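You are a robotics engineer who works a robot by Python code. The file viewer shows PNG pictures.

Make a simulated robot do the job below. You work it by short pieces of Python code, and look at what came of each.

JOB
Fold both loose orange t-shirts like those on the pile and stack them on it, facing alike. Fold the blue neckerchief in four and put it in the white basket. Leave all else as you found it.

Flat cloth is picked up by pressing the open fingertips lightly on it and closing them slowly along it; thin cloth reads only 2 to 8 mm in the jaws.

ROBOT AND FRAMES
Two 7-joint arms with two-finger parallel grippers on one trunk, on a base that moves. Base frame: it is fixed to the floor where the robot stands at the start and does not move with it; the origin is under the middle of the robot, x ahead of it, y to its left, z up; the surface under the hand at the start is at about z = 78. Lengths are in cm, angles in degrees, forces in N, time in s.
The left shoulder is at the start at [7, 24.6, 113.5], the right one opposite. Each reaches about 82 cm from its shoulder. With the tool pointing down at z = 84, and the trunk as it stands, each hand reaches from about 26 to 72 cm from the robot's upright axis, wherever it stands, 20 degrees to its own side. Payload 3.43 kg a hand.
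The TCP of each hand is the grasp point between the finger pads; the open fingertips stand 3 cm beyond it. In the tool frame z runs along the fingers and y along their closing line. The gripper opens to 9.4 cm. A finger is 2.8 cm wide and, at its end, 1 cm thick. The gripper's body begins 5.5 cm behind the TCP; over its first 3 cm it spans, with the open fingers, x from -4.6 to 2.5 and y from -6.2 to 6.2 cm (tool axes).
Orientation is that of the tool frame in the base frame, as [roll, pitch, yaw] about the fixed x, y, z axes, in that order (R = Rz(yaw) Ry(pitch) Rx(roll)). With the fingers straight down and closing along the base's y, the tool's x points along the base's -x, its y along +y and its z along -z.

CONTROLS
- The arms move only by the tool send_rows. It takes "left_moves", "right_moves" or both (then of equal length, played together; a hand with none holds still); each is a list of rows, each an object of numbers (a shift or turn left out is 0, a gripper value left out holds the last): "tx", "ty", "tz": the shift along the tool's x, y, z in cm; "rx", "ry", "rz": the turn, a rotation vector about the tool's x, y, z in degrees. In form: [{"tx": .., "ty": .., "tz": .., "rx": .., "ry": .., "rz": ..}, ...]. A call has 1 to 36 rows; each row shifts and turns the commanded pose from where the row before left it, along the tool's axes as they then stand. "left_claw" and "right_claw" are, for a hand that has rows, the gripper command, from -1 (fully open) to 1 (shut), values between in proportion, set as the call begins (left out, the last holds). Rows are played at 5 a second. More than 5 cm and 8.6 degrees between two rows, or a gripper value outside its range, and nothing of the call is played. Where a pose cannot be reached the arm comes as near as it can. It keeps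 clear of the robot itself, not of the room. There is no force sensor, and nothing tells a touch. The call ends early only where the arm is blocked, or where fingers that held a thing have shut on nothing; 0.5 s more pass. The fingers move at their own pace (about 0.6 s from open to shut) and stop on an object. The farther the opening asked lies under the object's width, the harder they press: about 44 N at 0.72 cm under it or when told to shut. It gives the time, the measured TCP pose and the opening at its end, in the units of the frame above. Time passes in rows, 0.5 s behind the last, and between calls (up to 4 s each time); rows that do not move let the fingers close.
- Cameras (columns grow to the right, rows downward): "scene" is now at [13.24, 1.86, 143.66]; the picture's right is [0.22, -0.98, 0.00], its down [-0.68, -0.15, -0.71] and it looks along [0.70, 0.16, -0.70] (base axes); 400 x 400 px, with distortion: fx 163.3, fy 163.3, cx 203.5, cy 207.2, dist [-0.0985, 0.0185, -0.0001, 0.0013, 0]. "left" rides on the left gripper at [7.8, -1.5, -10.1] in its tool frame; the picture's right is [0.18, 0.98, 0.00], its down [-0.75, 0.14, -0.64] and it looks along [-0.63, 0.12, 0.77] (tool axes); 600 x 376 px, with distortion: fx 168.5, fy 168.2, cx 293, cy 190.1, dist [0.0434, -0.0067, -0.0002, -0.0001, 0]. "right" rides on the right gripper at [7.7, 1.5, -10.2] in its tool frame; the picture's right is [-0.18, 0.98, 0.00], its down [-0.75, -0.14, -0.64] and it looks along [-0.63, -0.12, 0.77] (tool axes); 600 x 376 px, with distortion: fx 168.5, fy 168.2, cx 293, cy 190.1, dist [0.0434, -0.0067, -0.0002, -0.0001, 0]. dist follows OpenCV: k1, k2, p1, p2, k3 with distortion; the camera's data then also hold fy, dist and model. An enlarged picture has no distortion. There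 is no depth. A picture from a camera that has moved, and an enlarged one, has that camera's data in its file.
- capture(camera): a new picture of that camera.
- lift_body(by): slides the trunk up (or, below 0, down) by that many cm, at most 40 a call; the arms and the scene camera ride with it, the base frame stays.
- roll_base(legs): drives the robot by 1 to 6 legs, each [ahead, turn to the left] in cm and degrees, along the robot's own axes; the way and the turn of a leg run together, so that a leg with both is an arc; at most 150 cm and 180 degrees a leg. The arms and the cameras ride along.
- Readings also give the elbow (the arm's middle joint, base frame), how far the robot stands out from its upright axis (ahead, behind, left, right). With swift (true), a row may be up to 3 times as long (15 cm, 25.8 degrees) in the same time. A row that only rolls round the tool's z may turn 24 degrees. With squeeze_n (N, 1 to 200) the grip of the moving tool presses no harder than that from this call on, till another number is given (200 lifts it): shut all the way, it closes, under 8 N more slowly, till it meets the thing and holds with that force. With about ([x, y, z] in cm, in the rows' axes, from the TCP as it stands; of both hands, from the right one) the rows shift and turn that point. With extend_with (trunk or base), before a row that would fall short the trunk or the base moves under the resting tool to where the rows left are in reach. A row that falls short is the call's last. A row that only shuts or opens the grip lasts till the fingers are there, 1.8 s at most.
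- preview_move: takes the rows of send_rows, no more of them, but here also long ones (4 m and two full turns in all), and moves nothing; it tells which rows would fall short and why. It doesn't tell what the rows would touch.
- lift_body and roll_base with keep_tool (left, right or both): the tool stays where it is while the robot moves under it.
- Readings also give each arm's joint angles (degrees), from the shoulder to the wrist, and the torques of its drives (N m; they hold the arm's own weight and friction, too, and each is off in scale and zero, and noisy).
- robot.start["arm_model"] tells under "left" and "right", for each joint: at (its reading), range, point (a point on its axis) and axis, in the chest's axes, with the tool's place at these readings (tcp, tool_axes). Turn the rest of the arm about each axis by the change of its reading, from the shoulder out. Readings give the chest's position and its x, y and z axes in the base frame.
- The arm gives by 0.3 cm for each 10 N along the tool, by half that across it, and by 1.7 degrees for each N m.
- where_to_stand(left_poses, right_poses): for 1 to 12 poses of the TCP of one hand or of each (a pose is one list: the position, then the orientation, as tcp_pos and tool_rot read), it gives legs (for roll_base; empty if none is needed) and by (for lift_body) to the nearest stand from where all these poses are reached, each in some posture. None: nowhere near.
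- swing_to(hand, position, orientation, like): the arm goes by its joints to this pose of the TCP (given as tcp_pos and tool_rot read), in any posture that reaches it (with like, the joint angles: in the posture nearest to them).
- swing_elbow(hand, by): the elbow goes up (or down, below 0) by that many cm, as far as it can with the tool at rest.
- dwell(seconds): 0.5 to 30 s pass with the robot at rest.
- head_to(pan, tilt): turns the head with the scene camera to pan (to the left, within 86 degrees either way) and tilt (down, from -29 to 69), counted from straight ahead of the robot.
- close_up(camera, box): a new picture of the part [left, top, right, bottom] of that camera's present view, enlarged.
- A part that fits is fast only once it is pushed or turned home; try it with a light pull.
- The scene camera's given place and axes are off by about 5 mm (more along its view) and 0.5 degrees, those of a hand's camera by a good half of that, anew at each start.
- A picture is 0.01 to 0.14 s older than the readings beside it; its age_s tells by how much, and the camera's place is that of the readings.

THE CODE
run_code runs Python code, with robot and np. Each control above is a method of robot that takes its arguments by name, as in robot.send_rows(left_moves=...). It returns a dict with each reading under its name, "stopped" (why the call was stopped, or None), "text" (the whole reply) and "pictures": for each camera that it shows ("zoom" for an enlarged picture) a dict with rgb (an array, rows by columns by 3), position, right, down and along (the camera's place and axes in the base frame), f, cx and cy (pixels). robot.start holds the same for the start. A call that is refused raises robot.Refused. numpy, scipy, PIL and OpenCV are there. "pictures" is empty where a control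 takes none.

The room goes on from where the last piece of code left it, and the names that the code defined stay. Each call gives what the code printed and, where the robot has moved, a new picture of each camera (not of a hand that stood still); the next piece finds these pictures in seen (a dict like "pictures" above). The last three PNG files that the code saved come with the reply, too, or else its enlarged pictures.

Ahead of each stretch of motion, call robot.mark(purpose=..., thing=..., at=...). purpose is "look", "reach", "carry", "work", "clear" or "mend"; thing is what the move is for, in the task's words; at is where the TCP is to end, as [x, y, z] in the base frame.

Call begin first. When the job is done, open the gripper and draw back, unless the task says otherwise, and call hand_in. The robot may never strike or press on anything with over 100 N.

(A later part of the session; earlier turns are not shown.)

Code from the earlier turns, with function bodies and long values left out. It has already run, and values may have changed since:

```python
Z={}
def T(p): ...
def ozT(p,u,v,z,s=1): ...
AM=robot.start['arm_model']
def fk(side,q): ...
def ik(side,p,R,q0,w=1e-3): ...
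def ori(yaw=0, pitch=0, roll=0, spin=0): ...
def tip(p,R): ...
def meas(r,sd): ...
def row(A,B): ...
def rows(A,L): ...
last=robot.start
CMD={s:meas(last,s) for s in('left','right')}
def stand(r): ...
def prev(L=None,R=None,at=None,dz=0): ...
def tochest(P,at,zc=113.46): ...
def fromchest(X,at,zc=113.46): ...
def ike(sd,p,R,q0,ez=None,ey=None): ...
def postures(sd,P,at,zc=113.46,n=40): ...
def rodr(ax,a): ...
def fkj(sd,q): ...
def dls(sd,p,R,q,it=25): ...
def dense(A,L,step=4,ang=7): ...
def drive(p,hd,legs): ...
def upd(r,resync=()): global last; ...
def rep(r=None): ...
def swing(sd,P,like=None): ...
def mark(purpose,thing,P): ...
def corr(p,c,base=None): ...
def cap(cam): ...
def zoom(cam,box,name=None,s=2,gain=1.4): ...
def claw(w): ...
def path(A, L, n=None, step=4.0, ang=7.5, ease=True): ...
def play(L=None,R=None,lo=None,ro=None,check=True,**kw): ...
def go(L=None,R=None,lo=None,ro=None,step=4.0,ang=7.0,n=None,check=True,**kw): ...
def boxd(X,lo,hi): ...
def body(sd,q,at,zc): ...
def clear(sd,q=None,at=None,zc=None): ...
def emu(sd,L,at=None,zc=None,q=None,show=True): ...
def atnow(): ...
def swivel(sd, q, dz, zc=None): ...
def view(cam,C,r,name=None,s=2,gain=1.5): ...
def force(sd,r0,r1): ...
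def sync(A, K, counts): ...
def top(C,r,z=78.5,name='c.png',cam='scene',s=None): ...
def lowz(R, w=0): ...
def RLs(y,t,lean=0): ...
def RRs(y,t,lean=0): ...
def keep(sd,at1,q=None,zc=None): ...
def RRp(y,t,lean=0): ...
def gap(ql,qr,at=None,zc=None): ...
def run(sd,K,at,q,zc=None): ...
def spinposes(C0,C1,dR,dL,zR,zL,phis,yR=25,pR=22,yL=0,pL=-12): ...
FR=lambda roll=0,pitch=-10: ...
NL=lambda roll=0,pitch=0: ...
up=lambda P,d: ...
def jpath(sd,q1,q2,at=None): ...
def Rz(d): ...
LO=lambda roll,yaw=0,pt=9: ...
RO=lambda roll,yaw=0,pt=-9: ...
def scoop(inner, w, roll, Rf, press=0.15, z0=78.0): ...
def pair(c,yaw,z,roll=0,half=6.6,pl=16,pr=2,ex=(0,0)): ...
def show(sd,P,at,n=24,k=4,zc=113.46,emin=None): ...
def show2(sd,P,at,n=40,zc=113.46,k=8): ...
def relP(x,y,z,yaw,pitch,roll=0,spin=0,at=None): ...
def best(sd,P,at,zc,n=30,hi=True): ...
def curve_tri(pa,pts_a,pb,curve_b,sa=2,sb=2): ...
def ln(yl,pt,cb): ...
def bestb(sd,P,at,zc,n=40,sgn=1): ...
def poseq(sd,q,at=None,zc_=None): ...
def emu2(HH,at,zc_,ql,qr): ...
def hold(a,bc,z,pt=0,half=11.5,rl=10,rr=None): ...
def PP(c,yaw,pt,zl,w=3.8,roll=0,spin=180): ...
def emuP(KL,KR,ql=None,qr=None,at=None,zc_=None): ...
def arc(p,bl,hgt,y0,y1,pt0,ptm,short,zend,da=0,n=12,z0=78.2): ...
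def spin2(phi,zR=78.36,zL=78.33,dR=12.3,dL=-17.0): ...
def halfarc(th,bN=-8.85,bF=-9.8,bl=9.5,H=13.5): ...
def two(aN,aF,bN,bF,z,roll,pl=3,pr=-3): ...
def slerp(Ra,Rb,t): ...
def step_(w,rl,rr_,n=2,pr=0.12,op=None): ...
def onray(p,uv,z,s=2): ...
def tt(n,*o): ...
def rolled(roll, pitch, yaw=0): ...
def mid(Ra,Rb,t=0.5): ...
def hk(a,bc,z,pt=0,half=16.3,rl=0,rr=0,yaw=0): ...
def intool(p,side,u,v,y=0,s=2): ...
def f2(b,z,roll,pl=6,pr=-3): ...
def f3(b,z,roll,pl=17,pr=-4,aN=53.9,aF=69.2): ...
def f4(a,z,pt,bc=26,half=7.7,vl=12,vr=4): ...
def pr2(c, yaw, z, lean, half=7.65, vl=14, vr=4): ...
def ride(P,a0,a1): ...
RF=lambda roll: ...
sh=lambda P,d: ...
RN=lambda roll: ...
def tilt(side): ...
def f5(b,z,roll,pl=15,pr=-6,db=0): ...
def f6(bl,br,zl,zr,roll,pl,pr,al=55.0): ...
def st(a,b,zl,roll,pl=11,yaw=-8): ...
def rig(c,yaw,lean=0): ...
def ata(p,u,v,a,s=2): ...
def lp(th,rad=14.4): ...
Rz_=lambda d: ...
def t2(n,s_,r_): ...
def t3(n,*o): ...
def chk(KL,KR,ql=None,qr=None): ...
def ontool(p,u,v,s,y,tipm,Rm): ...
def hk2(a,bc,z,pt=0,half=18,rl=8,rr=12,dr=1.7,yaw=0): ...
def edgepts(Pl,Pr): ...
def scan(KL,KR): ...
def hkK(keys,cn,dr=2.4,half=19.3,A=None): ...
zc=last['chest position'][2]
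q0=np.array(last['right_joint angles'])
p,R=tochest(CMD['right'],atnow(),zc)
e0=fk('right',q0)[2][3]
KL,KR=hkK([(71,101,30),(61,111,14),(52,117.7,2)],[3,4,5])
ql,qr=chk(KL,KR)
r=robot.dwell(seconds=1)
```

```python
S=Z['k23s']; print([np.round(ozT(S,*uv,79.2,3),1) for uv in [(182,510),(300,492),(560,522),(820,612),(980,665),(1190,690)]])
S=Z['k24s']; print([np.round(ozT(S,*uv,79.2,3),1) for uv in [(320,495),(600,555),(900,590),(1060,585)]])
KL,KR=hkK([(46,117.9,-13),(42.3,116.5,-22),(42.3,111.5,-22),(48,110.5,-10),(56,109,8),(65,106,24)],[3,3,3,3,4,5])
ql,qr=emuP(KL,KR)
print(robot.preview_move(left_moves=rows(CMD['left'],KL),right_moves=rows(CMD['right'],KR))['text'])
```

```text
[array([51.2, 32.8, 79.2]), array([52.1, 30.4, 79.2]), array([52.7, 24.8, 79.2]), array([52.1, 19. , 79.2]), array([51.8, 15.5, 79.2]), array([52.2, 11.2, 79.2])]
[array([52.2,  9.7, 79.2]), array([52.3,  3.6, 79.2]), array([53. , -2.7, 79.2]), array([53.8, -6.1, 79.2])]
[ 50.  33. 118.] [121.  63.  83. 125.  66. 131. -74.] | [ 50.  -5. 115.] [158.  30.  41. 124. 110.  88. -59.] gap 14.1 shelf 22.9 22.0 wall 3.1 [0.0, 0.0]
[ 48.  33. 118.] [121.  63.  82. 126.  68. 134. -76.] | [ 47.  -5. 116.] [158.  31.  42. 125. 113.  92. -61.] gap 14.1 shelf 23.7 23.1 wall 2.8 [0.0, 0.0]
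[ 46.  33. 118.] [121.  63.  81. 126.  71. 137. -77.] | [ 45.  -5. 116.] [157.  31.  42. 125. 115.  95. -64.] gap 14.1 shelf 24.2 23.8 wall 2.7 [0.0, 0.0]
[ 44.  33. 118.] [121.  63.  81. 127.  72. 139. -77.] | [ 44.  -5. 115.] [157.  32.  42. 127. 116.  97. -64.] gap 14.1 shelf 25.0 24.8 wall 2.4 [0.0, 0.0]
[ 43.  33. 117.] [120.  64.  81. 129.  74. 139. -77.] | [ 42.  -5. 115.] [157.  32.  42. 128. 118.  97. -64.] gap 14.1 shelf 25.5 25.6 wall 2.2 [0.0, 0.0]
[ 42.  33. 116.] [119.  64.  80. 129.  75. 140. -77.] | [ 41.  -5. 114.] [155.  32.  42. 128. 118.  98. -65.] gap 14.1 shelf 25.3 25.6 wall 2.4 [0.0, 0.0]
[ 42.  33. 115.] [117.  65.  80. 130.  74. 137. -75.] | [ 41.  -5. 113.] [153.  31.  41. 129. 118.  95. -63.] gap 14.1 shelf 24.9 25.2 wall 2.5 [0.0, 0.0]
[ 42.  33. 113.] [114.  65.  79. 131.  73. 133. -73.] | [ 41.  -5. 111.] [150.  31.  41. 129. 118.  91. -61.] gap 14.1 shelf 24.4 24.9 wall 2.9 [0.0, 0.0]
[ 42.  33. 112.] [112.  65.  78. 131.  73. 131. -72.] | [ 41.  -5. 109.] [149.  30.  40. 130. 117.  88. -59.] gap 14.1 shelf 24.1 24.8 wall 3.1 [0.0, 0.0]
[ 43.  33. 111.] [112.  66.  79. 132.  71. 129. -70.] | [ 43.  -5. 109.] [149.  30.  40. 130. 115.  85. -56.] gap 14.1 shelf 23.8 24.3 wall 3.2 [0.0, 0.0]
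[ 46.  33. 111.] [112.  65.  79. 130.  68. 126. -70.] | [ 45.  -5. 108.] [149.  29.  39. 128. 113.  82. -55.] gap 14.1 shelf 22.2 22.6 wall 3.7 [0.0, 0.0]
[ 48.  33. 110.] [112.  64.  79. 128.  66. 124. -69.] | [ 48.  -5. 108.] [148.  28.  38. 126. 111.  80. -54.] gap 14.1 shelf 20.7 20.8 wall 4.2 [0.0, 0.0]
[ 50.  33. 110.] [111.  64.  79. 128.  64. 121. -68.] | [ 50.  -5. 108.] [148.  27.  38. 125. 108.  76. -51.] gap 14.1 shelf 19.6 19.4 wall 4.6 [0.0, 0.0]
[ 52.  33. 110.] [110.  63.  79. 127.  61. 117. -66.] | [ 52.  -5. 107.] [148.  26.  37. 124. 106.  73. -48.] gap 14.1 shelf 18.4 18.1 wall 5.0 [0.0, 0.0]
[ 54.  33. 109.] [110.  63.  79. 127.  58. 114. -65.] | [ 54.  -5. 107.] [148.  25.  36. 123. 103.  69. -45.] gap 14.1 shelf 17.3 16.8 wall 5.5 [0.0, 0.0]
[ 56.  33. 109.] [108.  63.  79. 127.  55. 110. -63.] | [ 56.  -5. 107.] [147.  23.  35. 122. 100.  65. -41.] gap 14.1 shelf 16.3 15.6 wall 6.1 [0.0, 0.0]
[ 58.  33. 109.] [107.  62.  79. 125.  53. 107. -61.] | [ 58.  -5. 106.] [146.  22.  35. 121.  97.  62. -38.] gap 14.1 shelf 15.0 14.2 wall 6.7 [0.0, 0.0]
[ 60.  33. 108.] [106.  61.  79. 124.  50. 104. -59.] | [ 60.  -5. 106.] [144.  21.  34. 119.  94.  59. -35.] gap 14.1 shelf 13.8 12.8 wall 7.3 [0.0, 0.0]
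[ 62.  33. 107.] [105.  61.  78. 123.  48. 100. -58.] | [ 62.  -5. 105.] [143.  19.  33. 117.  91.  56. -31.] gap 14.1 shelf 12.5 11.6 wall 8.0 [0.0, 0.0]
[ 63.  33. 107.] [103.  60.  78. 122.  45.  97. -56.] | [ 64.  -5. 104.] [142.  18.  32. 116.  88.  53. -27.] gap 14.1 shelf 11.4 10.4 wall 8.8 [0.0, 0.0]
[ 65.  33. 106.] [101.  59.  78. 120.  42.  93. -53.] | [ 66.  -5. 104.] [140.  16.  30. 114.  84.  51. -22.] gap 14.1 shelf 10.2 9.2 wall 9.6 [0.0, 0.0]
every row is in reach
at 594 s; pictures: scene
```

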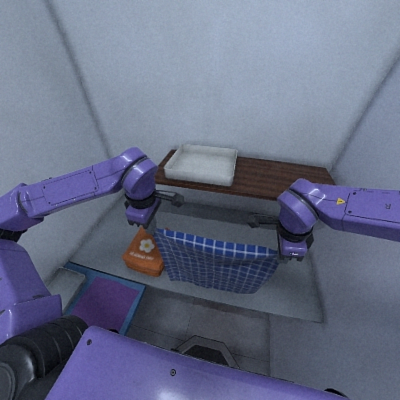

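```python
print(AM['left']['range'])
KL,KR=hkK([(47,117.6,-14),(43.4,116.3,-25),(43.2,111.8,-25),(48.5,110.5,-11),(56,109,8),(65,106,24)],[3,3,3,3,4,5])
ql,qr=chk(KL,KR)
t=robot.preview_move(left_moves=rows(CMD['left'],KL),right_moves=rows(CMD['right'],KR))['text']; print(t)
mark('mend','blue neckerchief',KL[-1])
play(KL,KR)
rep()
Z['k25s']=view('scene',(56,14,82),24,'k25s.png',3,1.6)
```

```text
[[-66.0, 170.0], [-23.0, 147.0], [-147.0, 147.0], [2.0, 144.0], [-164.0, 164.0], [-164.0, 164.0], [-172.0, 172.0]]
wall 2.9 gap 14.1 shelf 9.2 err 0.0 [101.  59.  78. 120.  42.  93. -53.] [140.  16.  30. 114.  84.  51. -22.]
every row is in reach
l tip [ 64.86  33.23 106.07] d [-0.14 -0.03  0.07] ang 0.2 op 0.17 q [102.  61.  78. 121.  42.  94. -54.] elb [ 36.  59. 129.] tq [14.51, 0.01, 7.69, 0.38]
r tip [ 65.82  -5.42 103.89] d [-0.15 -0.06  0.09] ang 0.2 op 0.61 q [140.  15.  31. 114.  84.  51. -22.] elb [ 40. -21. 146.] tq [14.69, 0.38, 3.75, -5.17]
t 599.0 stand (array([13.  , 10.56]), np.float64(0.20000000000000018)) zc 125.96 out [54.0, 27.0, 56.0, 38.0] stopped None
at 600 s; pictures: scene, right, left, k25s.png
```

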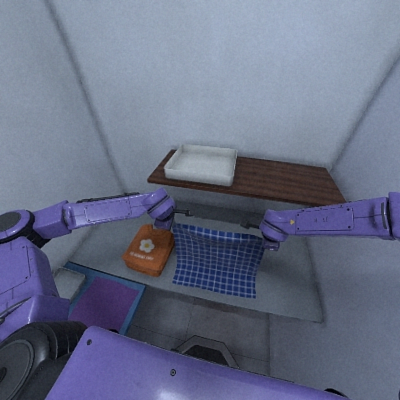

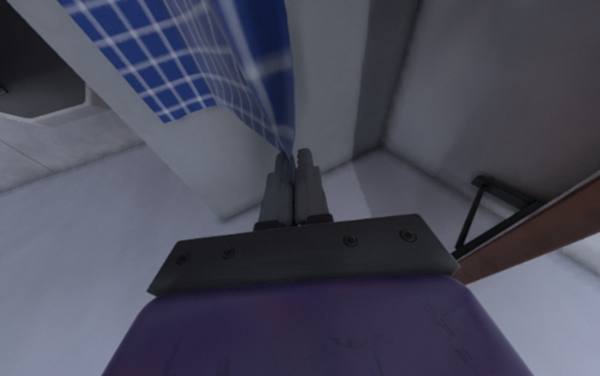

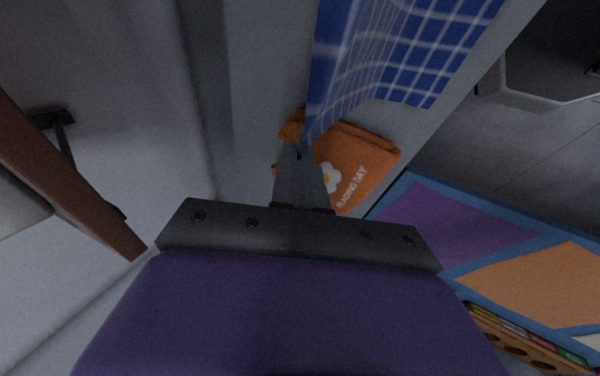

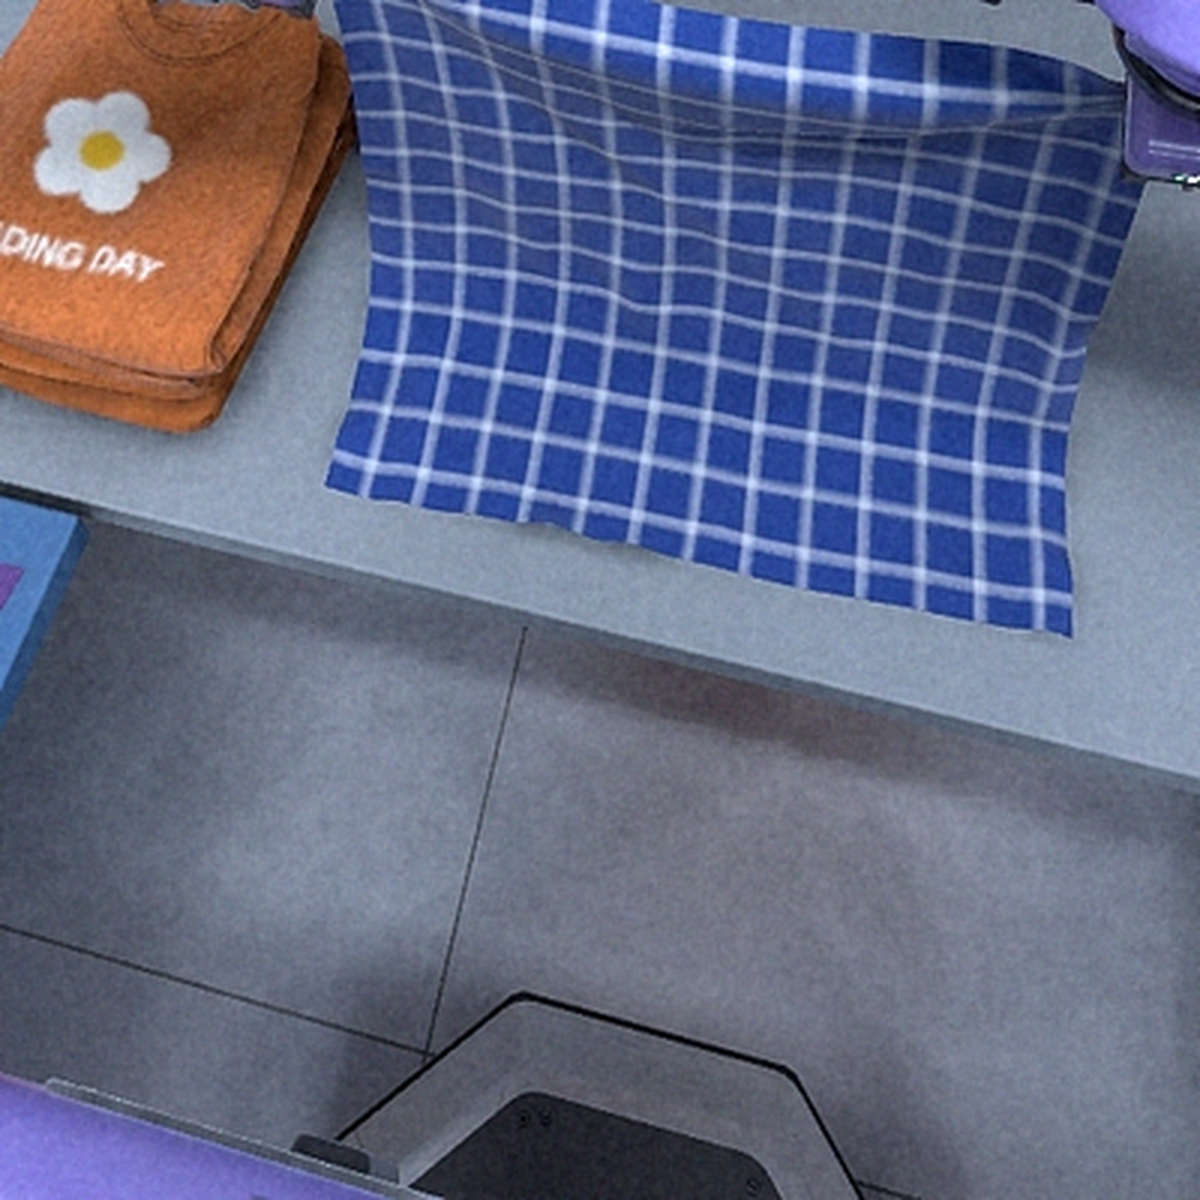

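```python
S=Z['k25s']
print([np.round(ozT(S,*uv,78.1,3),1) for uv in [(325,485),(470,515),(580,537),(690,560),(862,597),(1072,637)]])
print('left col',[np.round(ozT(S,*uv,78.1,3),1) for uv in [(371,468),(383,412),(394,360),(403,308)]])
print('mid col',[np.round(ozT(S,*uv,78.1,3),1) for uv in [(693,532),(700,476),(707,417),(713,363)]])
print('right col',[np.round(ozT(S,*uv,78.1,3),1) for uv in [(1039,596),(1037,536),(1037,477),(1040,425)]])
Rq=cap('right'); Lq=cap('left')
print(np.round(ozT(Rq,165,123,78.1,1),1),np.round(ozT(Lq,428,108,78.1,1),1))
```

```text
[array([51. , 32.1, 78.1]), array([51.1, 24.1, 78.1]), array([51.3, 18.2, 78.1]), array([51.4, 12.4, 78.1]), array([51.6,  3.5, 78.1]), array([52. , -6.9, 78.1])]
left col [array([52.3, 30. , 78.1]), array([55.3, 30.3, 78.1]), array([58.3, 30.7, 78.1]), array([61.4, 31.1, 78.1])]
mid col [array([52.8, 12.4, 78.1]), array([55.7, 12.5, 78.1]), array([58.9, 12.7, 78.1]), array([62. , 12.8, 78.1])]
right col [array([53.5, -5.3, 78.1]), array([56.4, -5.2, 78.1]), array([59.5, -5.2, 78.1]), array([62.4, -5.4, 78.1])]
[52.3 -6.8 78.1] [51.  31.9 78.1]
at 601 s; pictures: none, as the robot has not moved
```

```python
def hk3(a,bc,z,pt,w=0,half=19.25,rl=5,rr=9,yaw=1.6,dr=2.35):
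    L,R=hk(a,bc,z,pt,half,rl,rr,yaw)
    return L,sh(R,dr*((1-w)*ori(yaw,pt)[:,2]+w*np.array([1,0,0])))
keys=[(70.3,13.8,100.6,32,0),(75.3,13.5,94.6,40,0),(73,13.3,94,40,0),(67.9,13.0,92.5,42,0),(63,12.7,88.4,44,0.2),(58.9,12.5,84.0,45,0.6),(57.4,12.4,80.7,45,1)]
KK=[hk3(*k) for k in keys]; cn=[3,4,2,3,3,3,3]
KL=sync(CMD['left'],[k[0] for k in KK],cn); KR=sync(CMD['right'],[k[1] for k in KK],cn)
chk(KL,KR)
print([round(float(np.linalg.norm(np.subtract(*edgepts(a,b)))),1) for a,b in zip(KL,KR)])
mark('work','blue neckerchief',KL[-1])
play(KL,KR)
rep()
Z['k26s']=view('scene',(62,13,79),23,'k26s.png',3,1.6)
```

```text
wall 10.5 gap 14.0 shelf 5.9 err 0.0 [ 64.  51.  59. 119. -28.  84.  -2.] [ 99.   2.  18. 112.   3.  74.  44.]
[35.0, 34.9, 34.9, 34.9, 34.9, 34.9, 34.9, 34.9, 34.9, 34.9, 34.9, 34.9, 34.9, 34.9, 34.9, 34.9, 34.9, 35.0, 35.0, 35.0, 35.0]
l tip [56.75 31.72 80.72] d [-0.12  0.06  0.02] ang 0.3 op 0.17 q [ 63.  53.  60. 119. -29.  84.  -3.] elb [ 37.  56. 116.] tq [11.69, 2.04, 4.39, 5.33]
r tip [60.22 -6.93 80.71] d [-0.07 -0.09  0.  ] ang 0.2 op 0.61 q [ 99.   1.  18. 111.   4.  74.  44.] elb [ 49. -14. 128.] tq [13.97, 0.4, 1.79, -0.55]
t 605.3 stand (array([13.  , 10.56]), np.float64(0.20000000000000018)) zc 126.03 out [48.0, 27.0, 54.0, 31.0] stopped None
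at 606 s; pictures: scene, right, left, k26s.png
```

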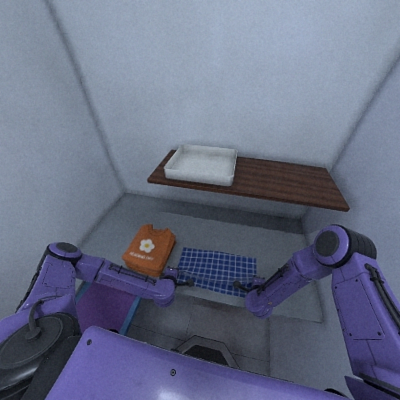

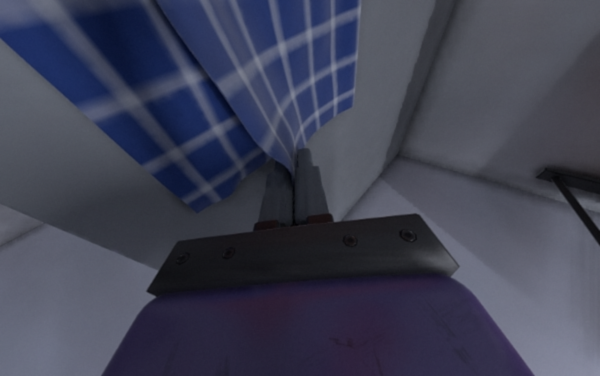

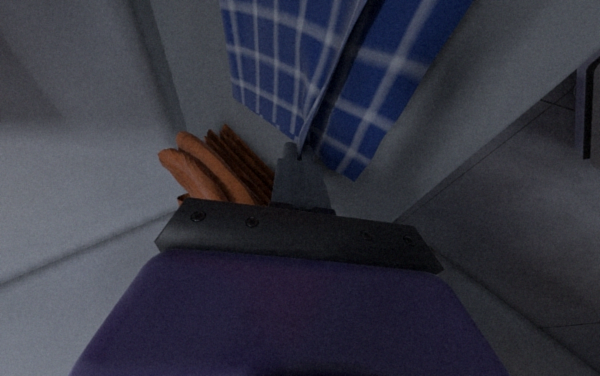

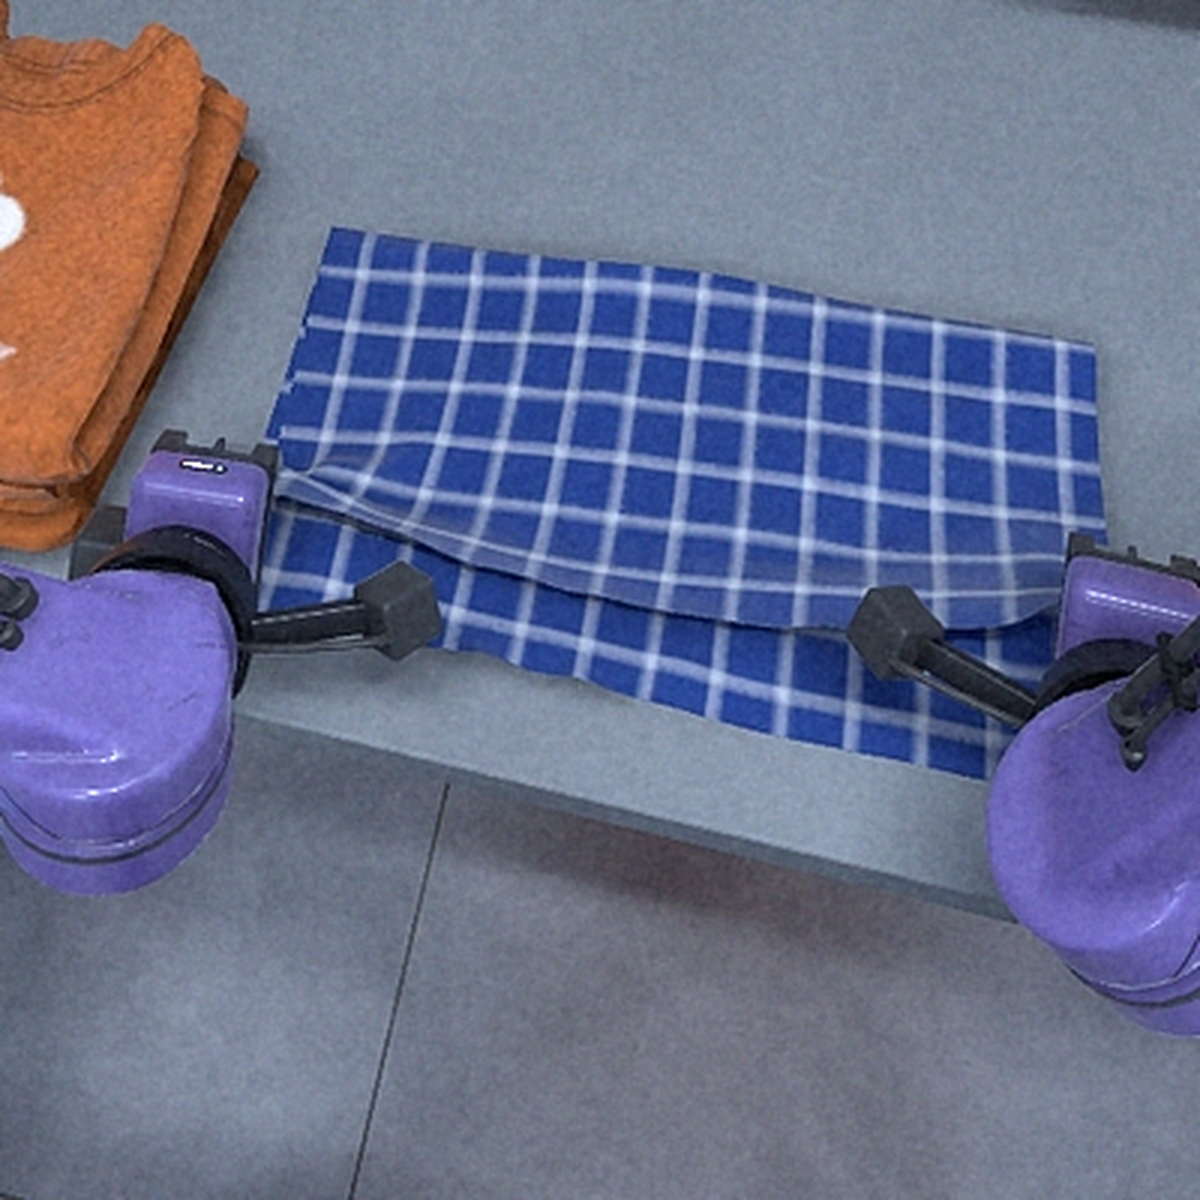

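```python
S=Z['k26s']
cols={'L1':[(363,275),(352,330),(342,384),(330,438)],'L3':[(473,280),(465,332),(455,388),(445,440)],'M':[(703,293),(697,350),(690,408),(683,468),(677,525)],'R3':[(938,325),(939,385),(938,443),(938,503),(936,558)],'R1':[(1061,345),(1062,405),(1065,465),(1068,522)]}
for k,v in cols.items(): print(k,[np.round(ozT(S,*uv,78.4,3)[:2],1).tolist() for uv in v])
print('crease',[np.round(ozT(S,*uv,78.8,3)[:2],1).tolist() for uv in [(331,228),(480,252),(706,272),(880,312),(1095,345)]])
print('lower edge',[np.round(ozT(S,*uv,78.1,3)[:2],1).tolist() for uv in [(452,650),(645,700),(850,750),(985,778)]])
Z['k26l']=zoom('left',[200,0,440,200],'k26l.png',2,2.6)
Z['k26r']=zoom('right',[140,20,400,230],'k26r.png',2,2.6)
```

```text
L1 [[68.6, 30.1], [65.5, 29.8], [62.6, 29.4], [59.8, 29.2]]
L3 [[69.5, 24.4], [66.6, 24.1], [63.6, 23.9], [60.9, 23.7]]
M [[71.3, 12.7], [68.1, 12.5], [65.0, 12.4], [62.0, 12.3], [59.2, 12.2]]
R3 [[72.1, 0.8], [68.8, 0.6], [65.8, 0.5], [62.9, 0.3], [60.3, 0.3]]
R1 [[72.3, -5.3], [69.1, -5.4], [66.0, -5.5], [63.3, -5.6]]
crease [[70.7, 32.4], [71.0, 24.4], [72.3, 12.7], [71.9, 3.7], [72.4, -6.9]]
lower edge [[51.8, 21.0], [51.6, 12.3], [51.5, 3.5], [51.6, -2.2]]
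at 606 s; pictures: k26l.png, k26r.png
```

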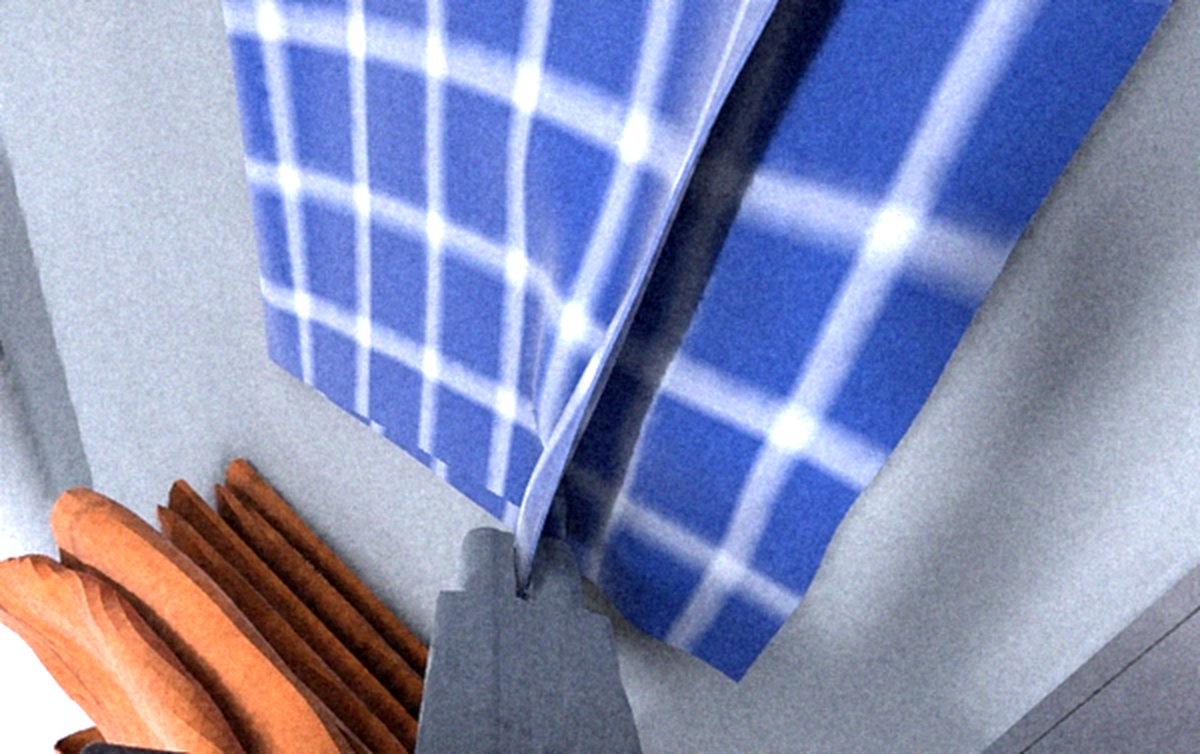

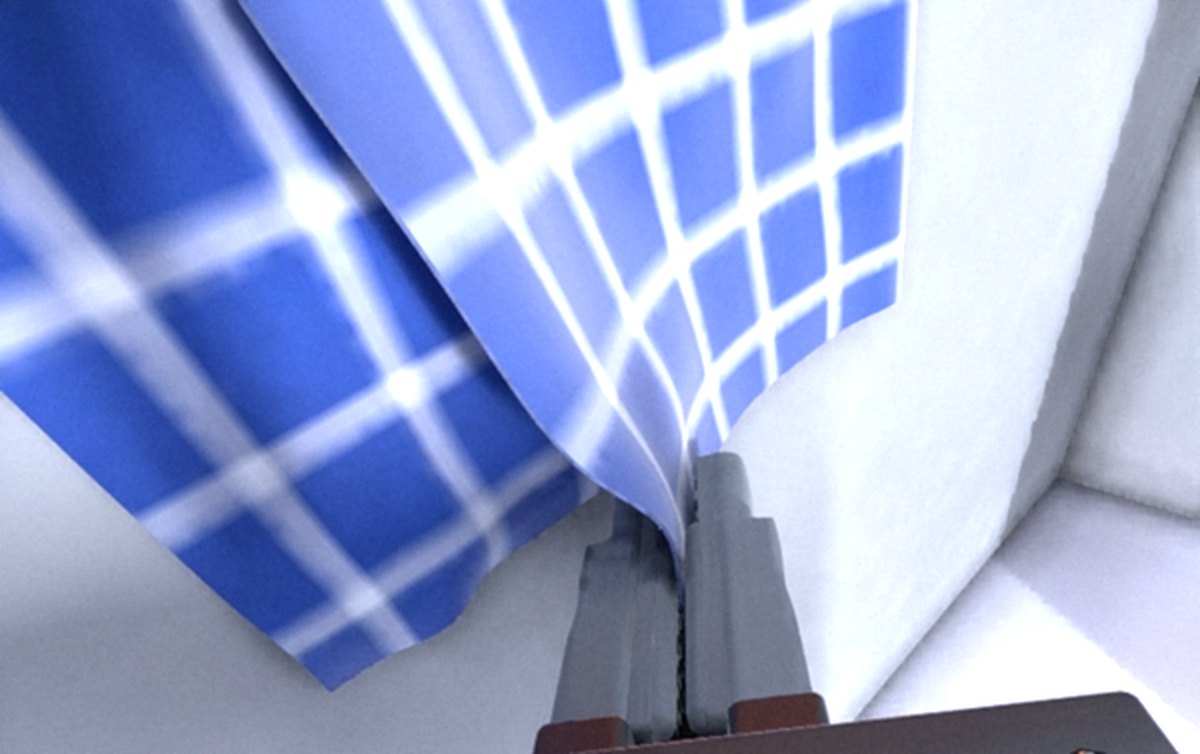

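```python
L2=sh(CMD['left'],[-0.3,0,0]); R2=sh(CMD['right'],[-1.9,0,0])
mark('work','blue neckerchief',R2)
go(L=[L2],R=[R2],n=3)
rep()
Z['k27s']=view('scene',(62,13,79),23,'k27s.png',3,1.6)
```

```text
l tip [56.42 31.68 80.78] d [-0.15  0.02  0.08] ang 0.3 op 0.17 q [ 63.  53.  60. 120. -29.  84.  -3.] elb [ 37.  56. 116.] tq [11.23, 1.71, 4.09, 5.51]
r tip [58.37 -6.91 80.72] d [-0.03 -0.07  0.01] ang 0.2 op 0.61 q [ 99.   0.  18. 114.   2.  78.  45.] elb [ 49. -14. 128.] tq [13.09, -0.25, 1.81, -0.47]
t 606.6 stand (array([13.  , 10.56]), np.float64(0.20000000000000018)) zc 126.03 out [46.0, 27.0, 54.0, 31.0] stopped None
at 607 s; pictures: scene, right, left, k27s.png
```

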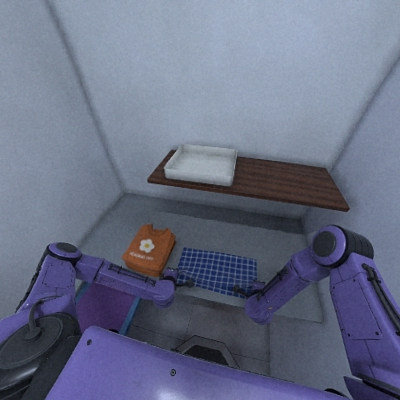

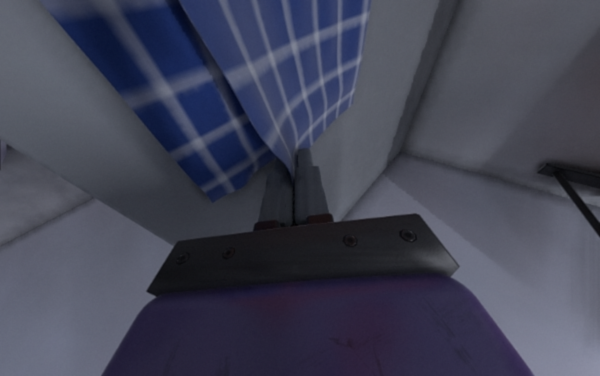

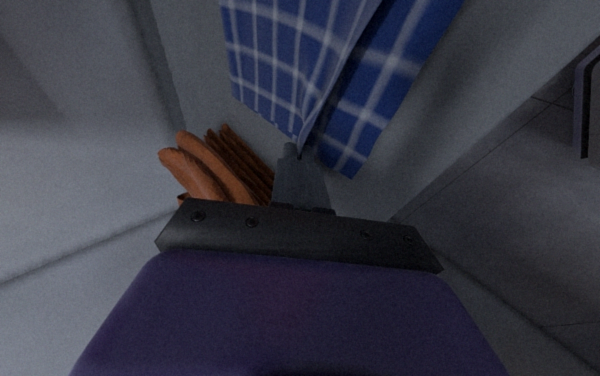

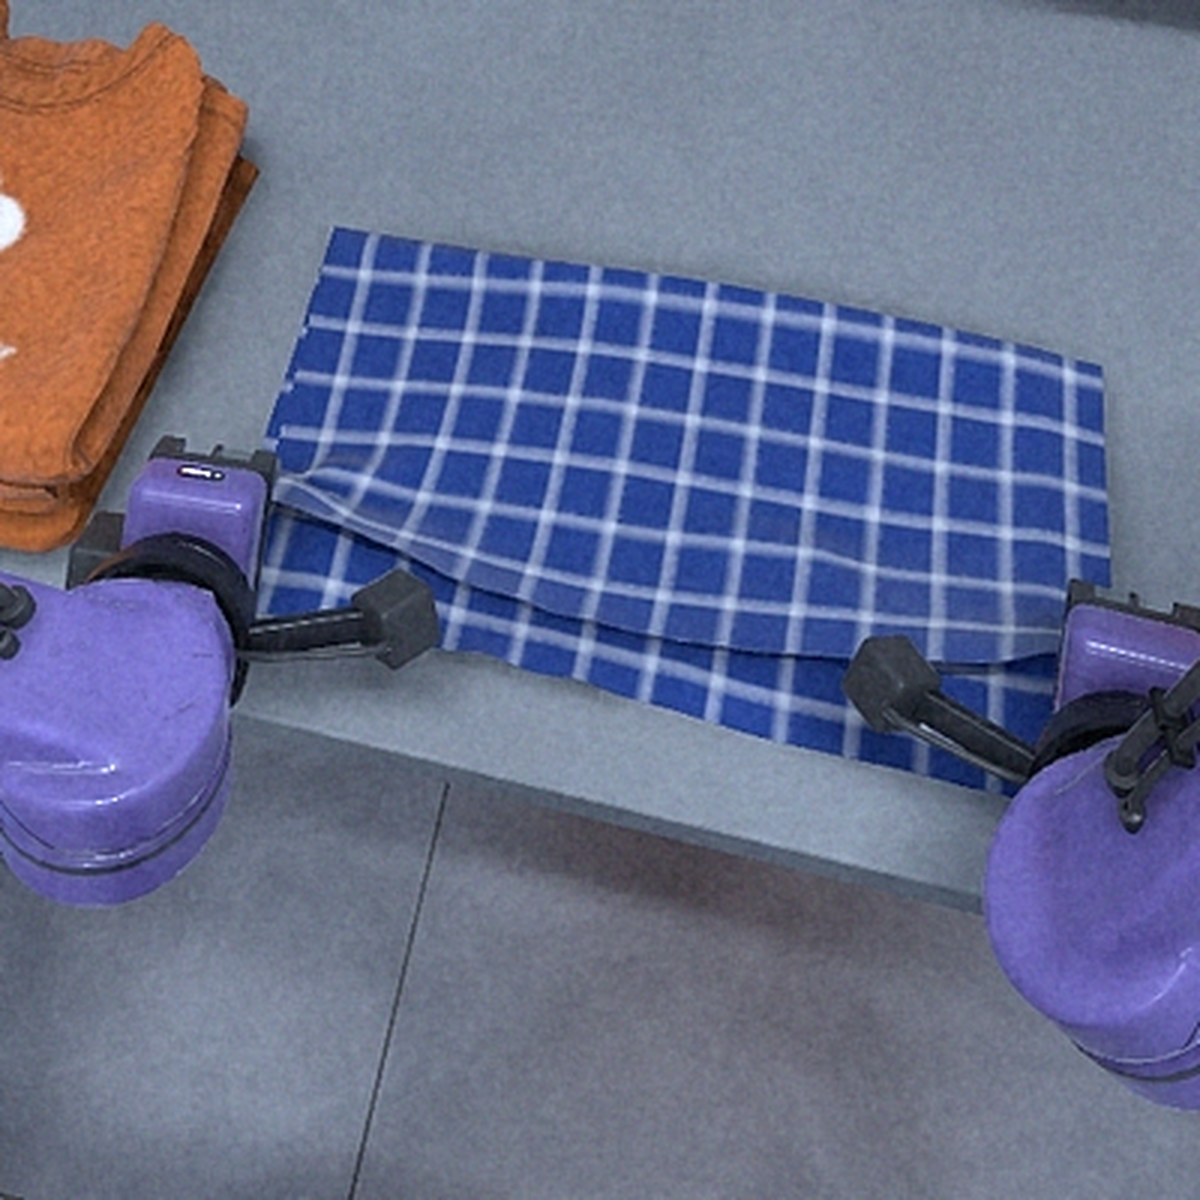

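```python
S=Z['k27s']
cols={'L1':[(364,274),(353,328),(342,383),(329,438)],'L3':[(477,282),(468,333),(457,390),(444,444)],'M':[(710,306),(702,363),(694,420),(685,479),(674,537)],'R3':[(948,350),(946,410),(944,468),(941,528)],'R1':[(1070,372),(1070,432),(1072,490),(1074,545)]}
for k,v in cols.items(): print(k,[np.round(ozT(S,*uv,78.4,3)[:2],1).tolist() for uv in v])
print('crease',[np.round(ozT(S,*uv,78.8,3)[:2],1).tolist() for uv in [(333,227),(483,252),(712,282),(890,316),(1101,365)]])
print('lower edge',[np.round(ozT(S,*uv,78.1,3)[:2],1).tolist() for uv in [(452,650),(645,700),(850,757),(1010,798)]])
Rq=cap('right'); Lq=cap('left')
print(np.round(ozT(Rq,213,202,78.1,1),1),np.round(ozT(Lq,352,179,78.1,1),1))
```

```text
L1 [[68.7, 30.1], [65.6, 29.7], [62.7, 29.4], [59.8, 29.2]]
L3 [[69.5, 24.2], [66.6, 24.0], [63.5, 23.8], [60.7, 23.7]]
M [[70.7, 12.2], [67.5, 12.2], [64.5, 12.1], [61.5, 12.1], [58.7, 12.2]]
R3 [[70.8, 0.2], [67.6, 0.2], [64.6, 0.1], [61.7, 0.2]]
R1 [[70.9, -5.8], [67.7, -5.7], [64.8, -5.8], [62.2, -5.9]]
crease [[70.8, 32.3], [71.0, 24.3], [71.8, 12.3], [71.8, 3.2], [71.4, -7.2]]
lower edge [[51.8, 21.0], [51.6, 12.3], [51.2, 3.4], [51.1, -3.2]]
[51.6 -7.  78.1] [51.6 31.8 78.1]
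at 607 s; pictures: none, as the robot has not moved
```

```python
bm=12.55
PLn=tip((53.9,bm,78.4),ori(0,15,0,180)); PRf=tip((69.3,bm,78.3),ori(0,-5,0,180))
Lr=CMD['left']; Rr=sh(CMD['right'],[-1,0,0])
Lw=sh(Lr,[-5,0,6.5]); Rw=sh(Rr,[-5.5,0,7])
KL=sync(Lr,[Lw,tip((51,21,91),mid(Lr[1],PLn[1],0.55)),up(PLn,6)],[3,6,6]); KR=sync(Rr,[Rw,tip((63,2,92),mid(Rr[1],PRf[1],0.55)),up(PRf,6)],[3,6,6])
ql,qr=emuP(KL,KR)
ql,qr=emuP([PLn],[PRf],ql,qr)
P0L,P0R=PLn,PRf; c0=np.array([61.6,bm,78.35]); yaw0=0
keys=[((61.6,bm,84),0,0),((60.5,13.5,93),-25,0),((61,14.5,101),-60,3),((60,17,116),-88,10),((60,19,132),-90,18),((62,20,141),-90,25)]
KK=[rig(*k) for k in keys]; cn=[2,4,5,5,4,3]
KL2=sync(PLn,[k[0] for k in KK],cn); KR2=sync(PRf,[k[1] for k in KK],cn)
ql2,qr2=emuP(KL2,KR2,ql,qr)
```

```text
[54. 32. 83.] [ 64.  55.  59. 126. -31.  89.  -6.] | [55. -7. 84.] [103.  -1.  18. 124.   1.  84.  46.] gap 13.7 shelf 31.8 25.4 wall 16.0 [0.0, 0.0]
[52. 32. 86.] [ 66.  58.  58. 133. -33.  93.  -9.] | [53. -7. 86.] [107.  -1.  19. 131.   1.  87.  47.] gap 13.7 shelf 32.1 26.6 wall 16.0 [0.0, 0.0]
[52. 32. 87.] [ 67.  60.  57. 136. -34.  96. -11.] | [52. -7. 88.] [110.  -1.  20. 134.   2.  88.  46.] gap 13.7 shelf 32.1 27.5 wall 16.0 [0.0, 0.0]
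[51. 31. 88.] [ 67.  59.  61. 138. -29. 100.  -7.] | [53. -6. 89.] [112.   5.  25. 134.  11.  84.  45.] gap 12.0 shelf 31.4 28.1 wall 14.6 [0.0, 0.0]
[51. 30. 89.] [ 67.  56.  65. 138. -25. 105.  -3.] | [54. -5. 90.] [114.  10.  31. 131.  22.  79.  42.] gap 9.6 shelf 30.8 27.1 wall 12.3 [0.0, 0.0]
[51. 27. 90.] [ 67.  51.  69. 137. -20. 110.   1.] | [56. -4. 91.] [114.  14.  37. 125.  34.  76.  38.] gap 7.5 shelf 30.3 24.0 wall 11.0 [0.0, 0.0]
[51. 25. 90.] [ 66.  46.  74. 136. -16. 115.   6.] | [59. -2. 91.] [112.  15.  42. 117.  45.  75.  34.] gap 6.7 shelf 28.7 19.8 wall 10.6 [0.0, 0.0]
[51. 23. 91.] [ 64.  42.  78. 133. -13. 118.  10.] | [61.  0. 92.] [109.  14.  47. 108.  54.  76.  30.] gap 4.6 shelf 27.1 15.7 wall 10.9 [0.0, 0.0]
[51. 21. 91.] [ 62.  39.  83. 131. -10. 120.  15.] | [63.  2. 92.] [106.  13.  50.  99.  61.  77.  27.] gap 3.6 shelf 25.6 12.4 wall 11.5 [0.0, 0.0]
[51. 19. 91.] [ 60.  36.  86. 128.  -8. 121.  20.] | [64.  4. 92.] [103.  12.  53.  92.  66.  78.  26.] gap 3.0 shelf 24.5 10.5 wall 12.5 [0.0, 0.0]
[51. 18. 90.] [ 57.  34.  89. 125.  -7. 120.  24.] | [66.  5. 91.] [99.  9. 56. 84. 70. 79. 25.] gap 3.0 shelf 23.5 9.4 wall 13.7 [0.0, 0.0]
[52. 17. 89.] [ 53.  31.  92. 121.  -6. 119.  28.] | [67.  7. 90.] [95.  7. 58. 75. 74. 80. 25.] gap 3.5 shelf 22.7 7.8 wall 15.2 [0.0, 0.0]
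[52. 15. 88.] [ 50.  29.  96. 117.  -5. 116.  33.] | [68.  9. 88.] [90.  3. 60. 65. 77. 81. 24.] gap 4.1 shelf 22.1 6.1 wall 16.0 [0.0, 0.0]
[53. 14. 86.] [ 46.  27.  99. 113.  -5. 113.  37.] | [69. 11. 86.] [85. -1. 62. 53. 80. 81. 23.] gap 4.9 shelf 21.8 5.3 wall 16.0 [0.0, 0.0]
[54. 13. 84.] [ 42.  25. 102. 108.  -4. 109.  42.] | [69. 13. 84.] [79. -8. 64. 38. 83. 83. 20.] gap 5.4 shelf 21.9 5.7 wall 16.0 [0.0, 0.0]
[54. 13. 78.] [ 36.  23. 102. 100.  -5.  99.  44.] | [69. 13. 78.] [ 68. -17.  60.  18.  87.  79.  13.] gap 4.5 shelf 26.0 11.0 wall 16.0 [0.0, 0.3]
[54. 13. 81.] [ 38.  24. 102. 104.  -5. 104.  43.] | [69. 13. 81.] [ 74. -13.  60.  27.  87.  80.  16.] gap 5.4 shelf 23.9 8.3 wall 16.0 [0.0, 0.0]
[54. 13. 84.] [ 41.  25. 102. 108.  -4. 109.  42.] | [69. 13. 84.] [79. -9. 61. 37. 87. 81. 20.] gap 5.4 shelf 22.1 6.0 wall 16.0 [0.0, 0.0]
[54. 13. 87.] [ 44.  27. 103. 112.  -1. 109.  36.] | [69. 12. 86.] [83. -5. 61. 45. 87. 81. 29.] gap 5.3 shelf 20.7 4.2 wall 16.0 [0.0, 0.0]
[54. 14. 89.] [ 46.  31. 104. 117.   3. 110.  30.] | [69. 12. 89.] [87. -0. 62. 53. 87. 81. 39.] gap 5.1 shelf 19.7 3.2 wall 16.0 [0.0, 0.0]
[54. 16. 91.] [ 48.  35. 105. 121.   8. 109.  24.] | [68. 11. 91.] [91.  4. 63. 60. 87. 81. 47.] gap 5.2 shelf 18.9 2.9 wall 16.0 [0.0, 0.0]
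[54. 17. 93.] [ 50.  39. 107. 124.  12. 108.  18.] | [67. 10. 93.] [94.  7. 64. 66. 87. 82. 55.] gap 5.4 shelf 18.4 3.3 wall 15.2 [0.0, 0.0]
[54. 18. 95.] [ 51.  42. 108. 126.  17. 107.  10.] | [67. 10. 95.] [96. 10. 64. 71. 86. 81. 64.] gap 5.4 shelf 18.1 4.1 wall 13.6 [0.0, 0.0]
[55. 19. 96.] [ 53.  44. 110. 126.  22. 105.   2.] | [67.  9. 96.] [98. 13. 65. 76. 86. 81. 73.] gap 5.3 shelf 17.5 4.2 wall 12.1 [0.0, 0.0]
[55. 20. 98.] [ 55.  47. 112. 126.  27. 103.  -6.] | [66.  8. 98.] [101.  16.  65.  81.  85.  81.  82.] gap 5.3 shelf 16.9 4.1 wall 10.8 [0.0, 0.0]
[56. 20. 99.] [ 57.  48. 113. 125.  32. 102. -15.] | [65.  8. 99.] [103.  18.  66.  85.  84.  81.  91.] gap 5.3 shelf 16.3 4.7 wall 9.6 [0.0, 0.0]
[ 57.  21. 101.] [ 60.  50. 114. 124.  38. 102. -24.] | [ 65.   8. 101.] [105.  20.  66.  88.  84.  81.  99.] gap 5.4 shelf 16.1 5.9 wall 8.7 [0.0, 0.0]
[ 58.  22. 103.] [ 63.  51. 115. 124.  41. 103. -32.] | [ 64.   8. 104.] [108.  22.  68.  93.  83.  82. 107.] gap 5.3 shelf 15.2 7.4 wall 7.8 [0.0, 0.0]
[ 58.  23. 106.] [ 67.  52. 116. 123.  45. 105. -39.] | [ 63.   8. 106.] [111.  24.  69.  97.  83.  83. 115.] gap 5.1 shelf 14.3 8.8 wall 7.0 [0.0, 0.0]
[ 59.  23. 109.] [ 71.  53. 118. 121.  48. 108. -48.] | [ 62.   9. 109.] [115.  25.  71. 100.  82.  85. 123.] gap 5.1 shelf 13.9 10.8 wall 6.4 [0.0, 0.0]
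[ 59.  24. 113.] [ 76.  53. 118. 119.  52. 111. -56.] | [ 61.   9. 113.] [119.  25.  73. 102.  83.  87. 129.] gap 5.2 shelf 14.3 13.1 wall 6.3 [0.0, 0.0]
[ 60.  25. 116.] [ 81.  53. 119. 117.  55. 115. -64.] | [ 60.   9. 116.] [122.  25.  75. 102.  83.  90. 134.] gap 5.4 shelf 15.6 15.5 wall 6.4 [0.0, 0.0]
[ 60.  25. 120.] [ 86.  53. 120. 116.  55. 118. -67.] | [ 60.  10. 120.] [126.  24.  76. 101.  84.  94. 133.] gap 5.5 shelf 18.2 18.4 wall 6.8 [0.0, 0.0]
[ 60.  26. 124.] [ 91.  52. 120. 113.  56. 122. -70.] | [ 60.  10. 124.] [130.  23.  78.  98.  85.  97. 131.] gap 5.5 shelf 21.4 21.7 wall 7.4 [0.0, 0.0]
[ 60.  26. 128.] [ 98.  51. 120. 109.  56. 127. -74.] | [ 60.  11. 128.] [134.  21.  79.  94.  86. 101. 128.] gap 5.4 shelf 24.8 25.3 wall 8.3 [0.0, 0.0]
[ 60.  27. 132.] [103.  49. 120. 105.  56. 130. -78.] | [ 60.  11. 132.] [137.  19.  80.  89.  87. 104. 126.] gap 5.4 shelf 28.1 28.7 wall 9.3 [0.0, 0.0]
[ 60.  27. 135.] [108.  48. 119. 102.  55. 132. -81.] | [ 60.  12. 135.] [140.  17.  80.  85.  86. 107. 122.] gap 5.4 shelf 30.9 31.5 wall 10.3 [0.0, 0.0]
[ 61.  27. 138.] [112.  46. 118.  97.  54. 133. -84.] | [ 61.  12. 138.] [142.  15.  80.  79.  86. 108. 119.] gap 5.4 shelf 33.4 34.0 wall 11.5 [0.0, 0.0]
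[ 62.  28. 141.] [116.  44. 117.  92.  53. 134. -88.] | [ 62.  12. 141.] [144.  12.  80.  73.  85. 110. 115.] gap 5.4 shelf 35.6 36.2 wall 12.8 [0.0, 0.0]
at 607 s; pictures: none, as the robot has not moved
```

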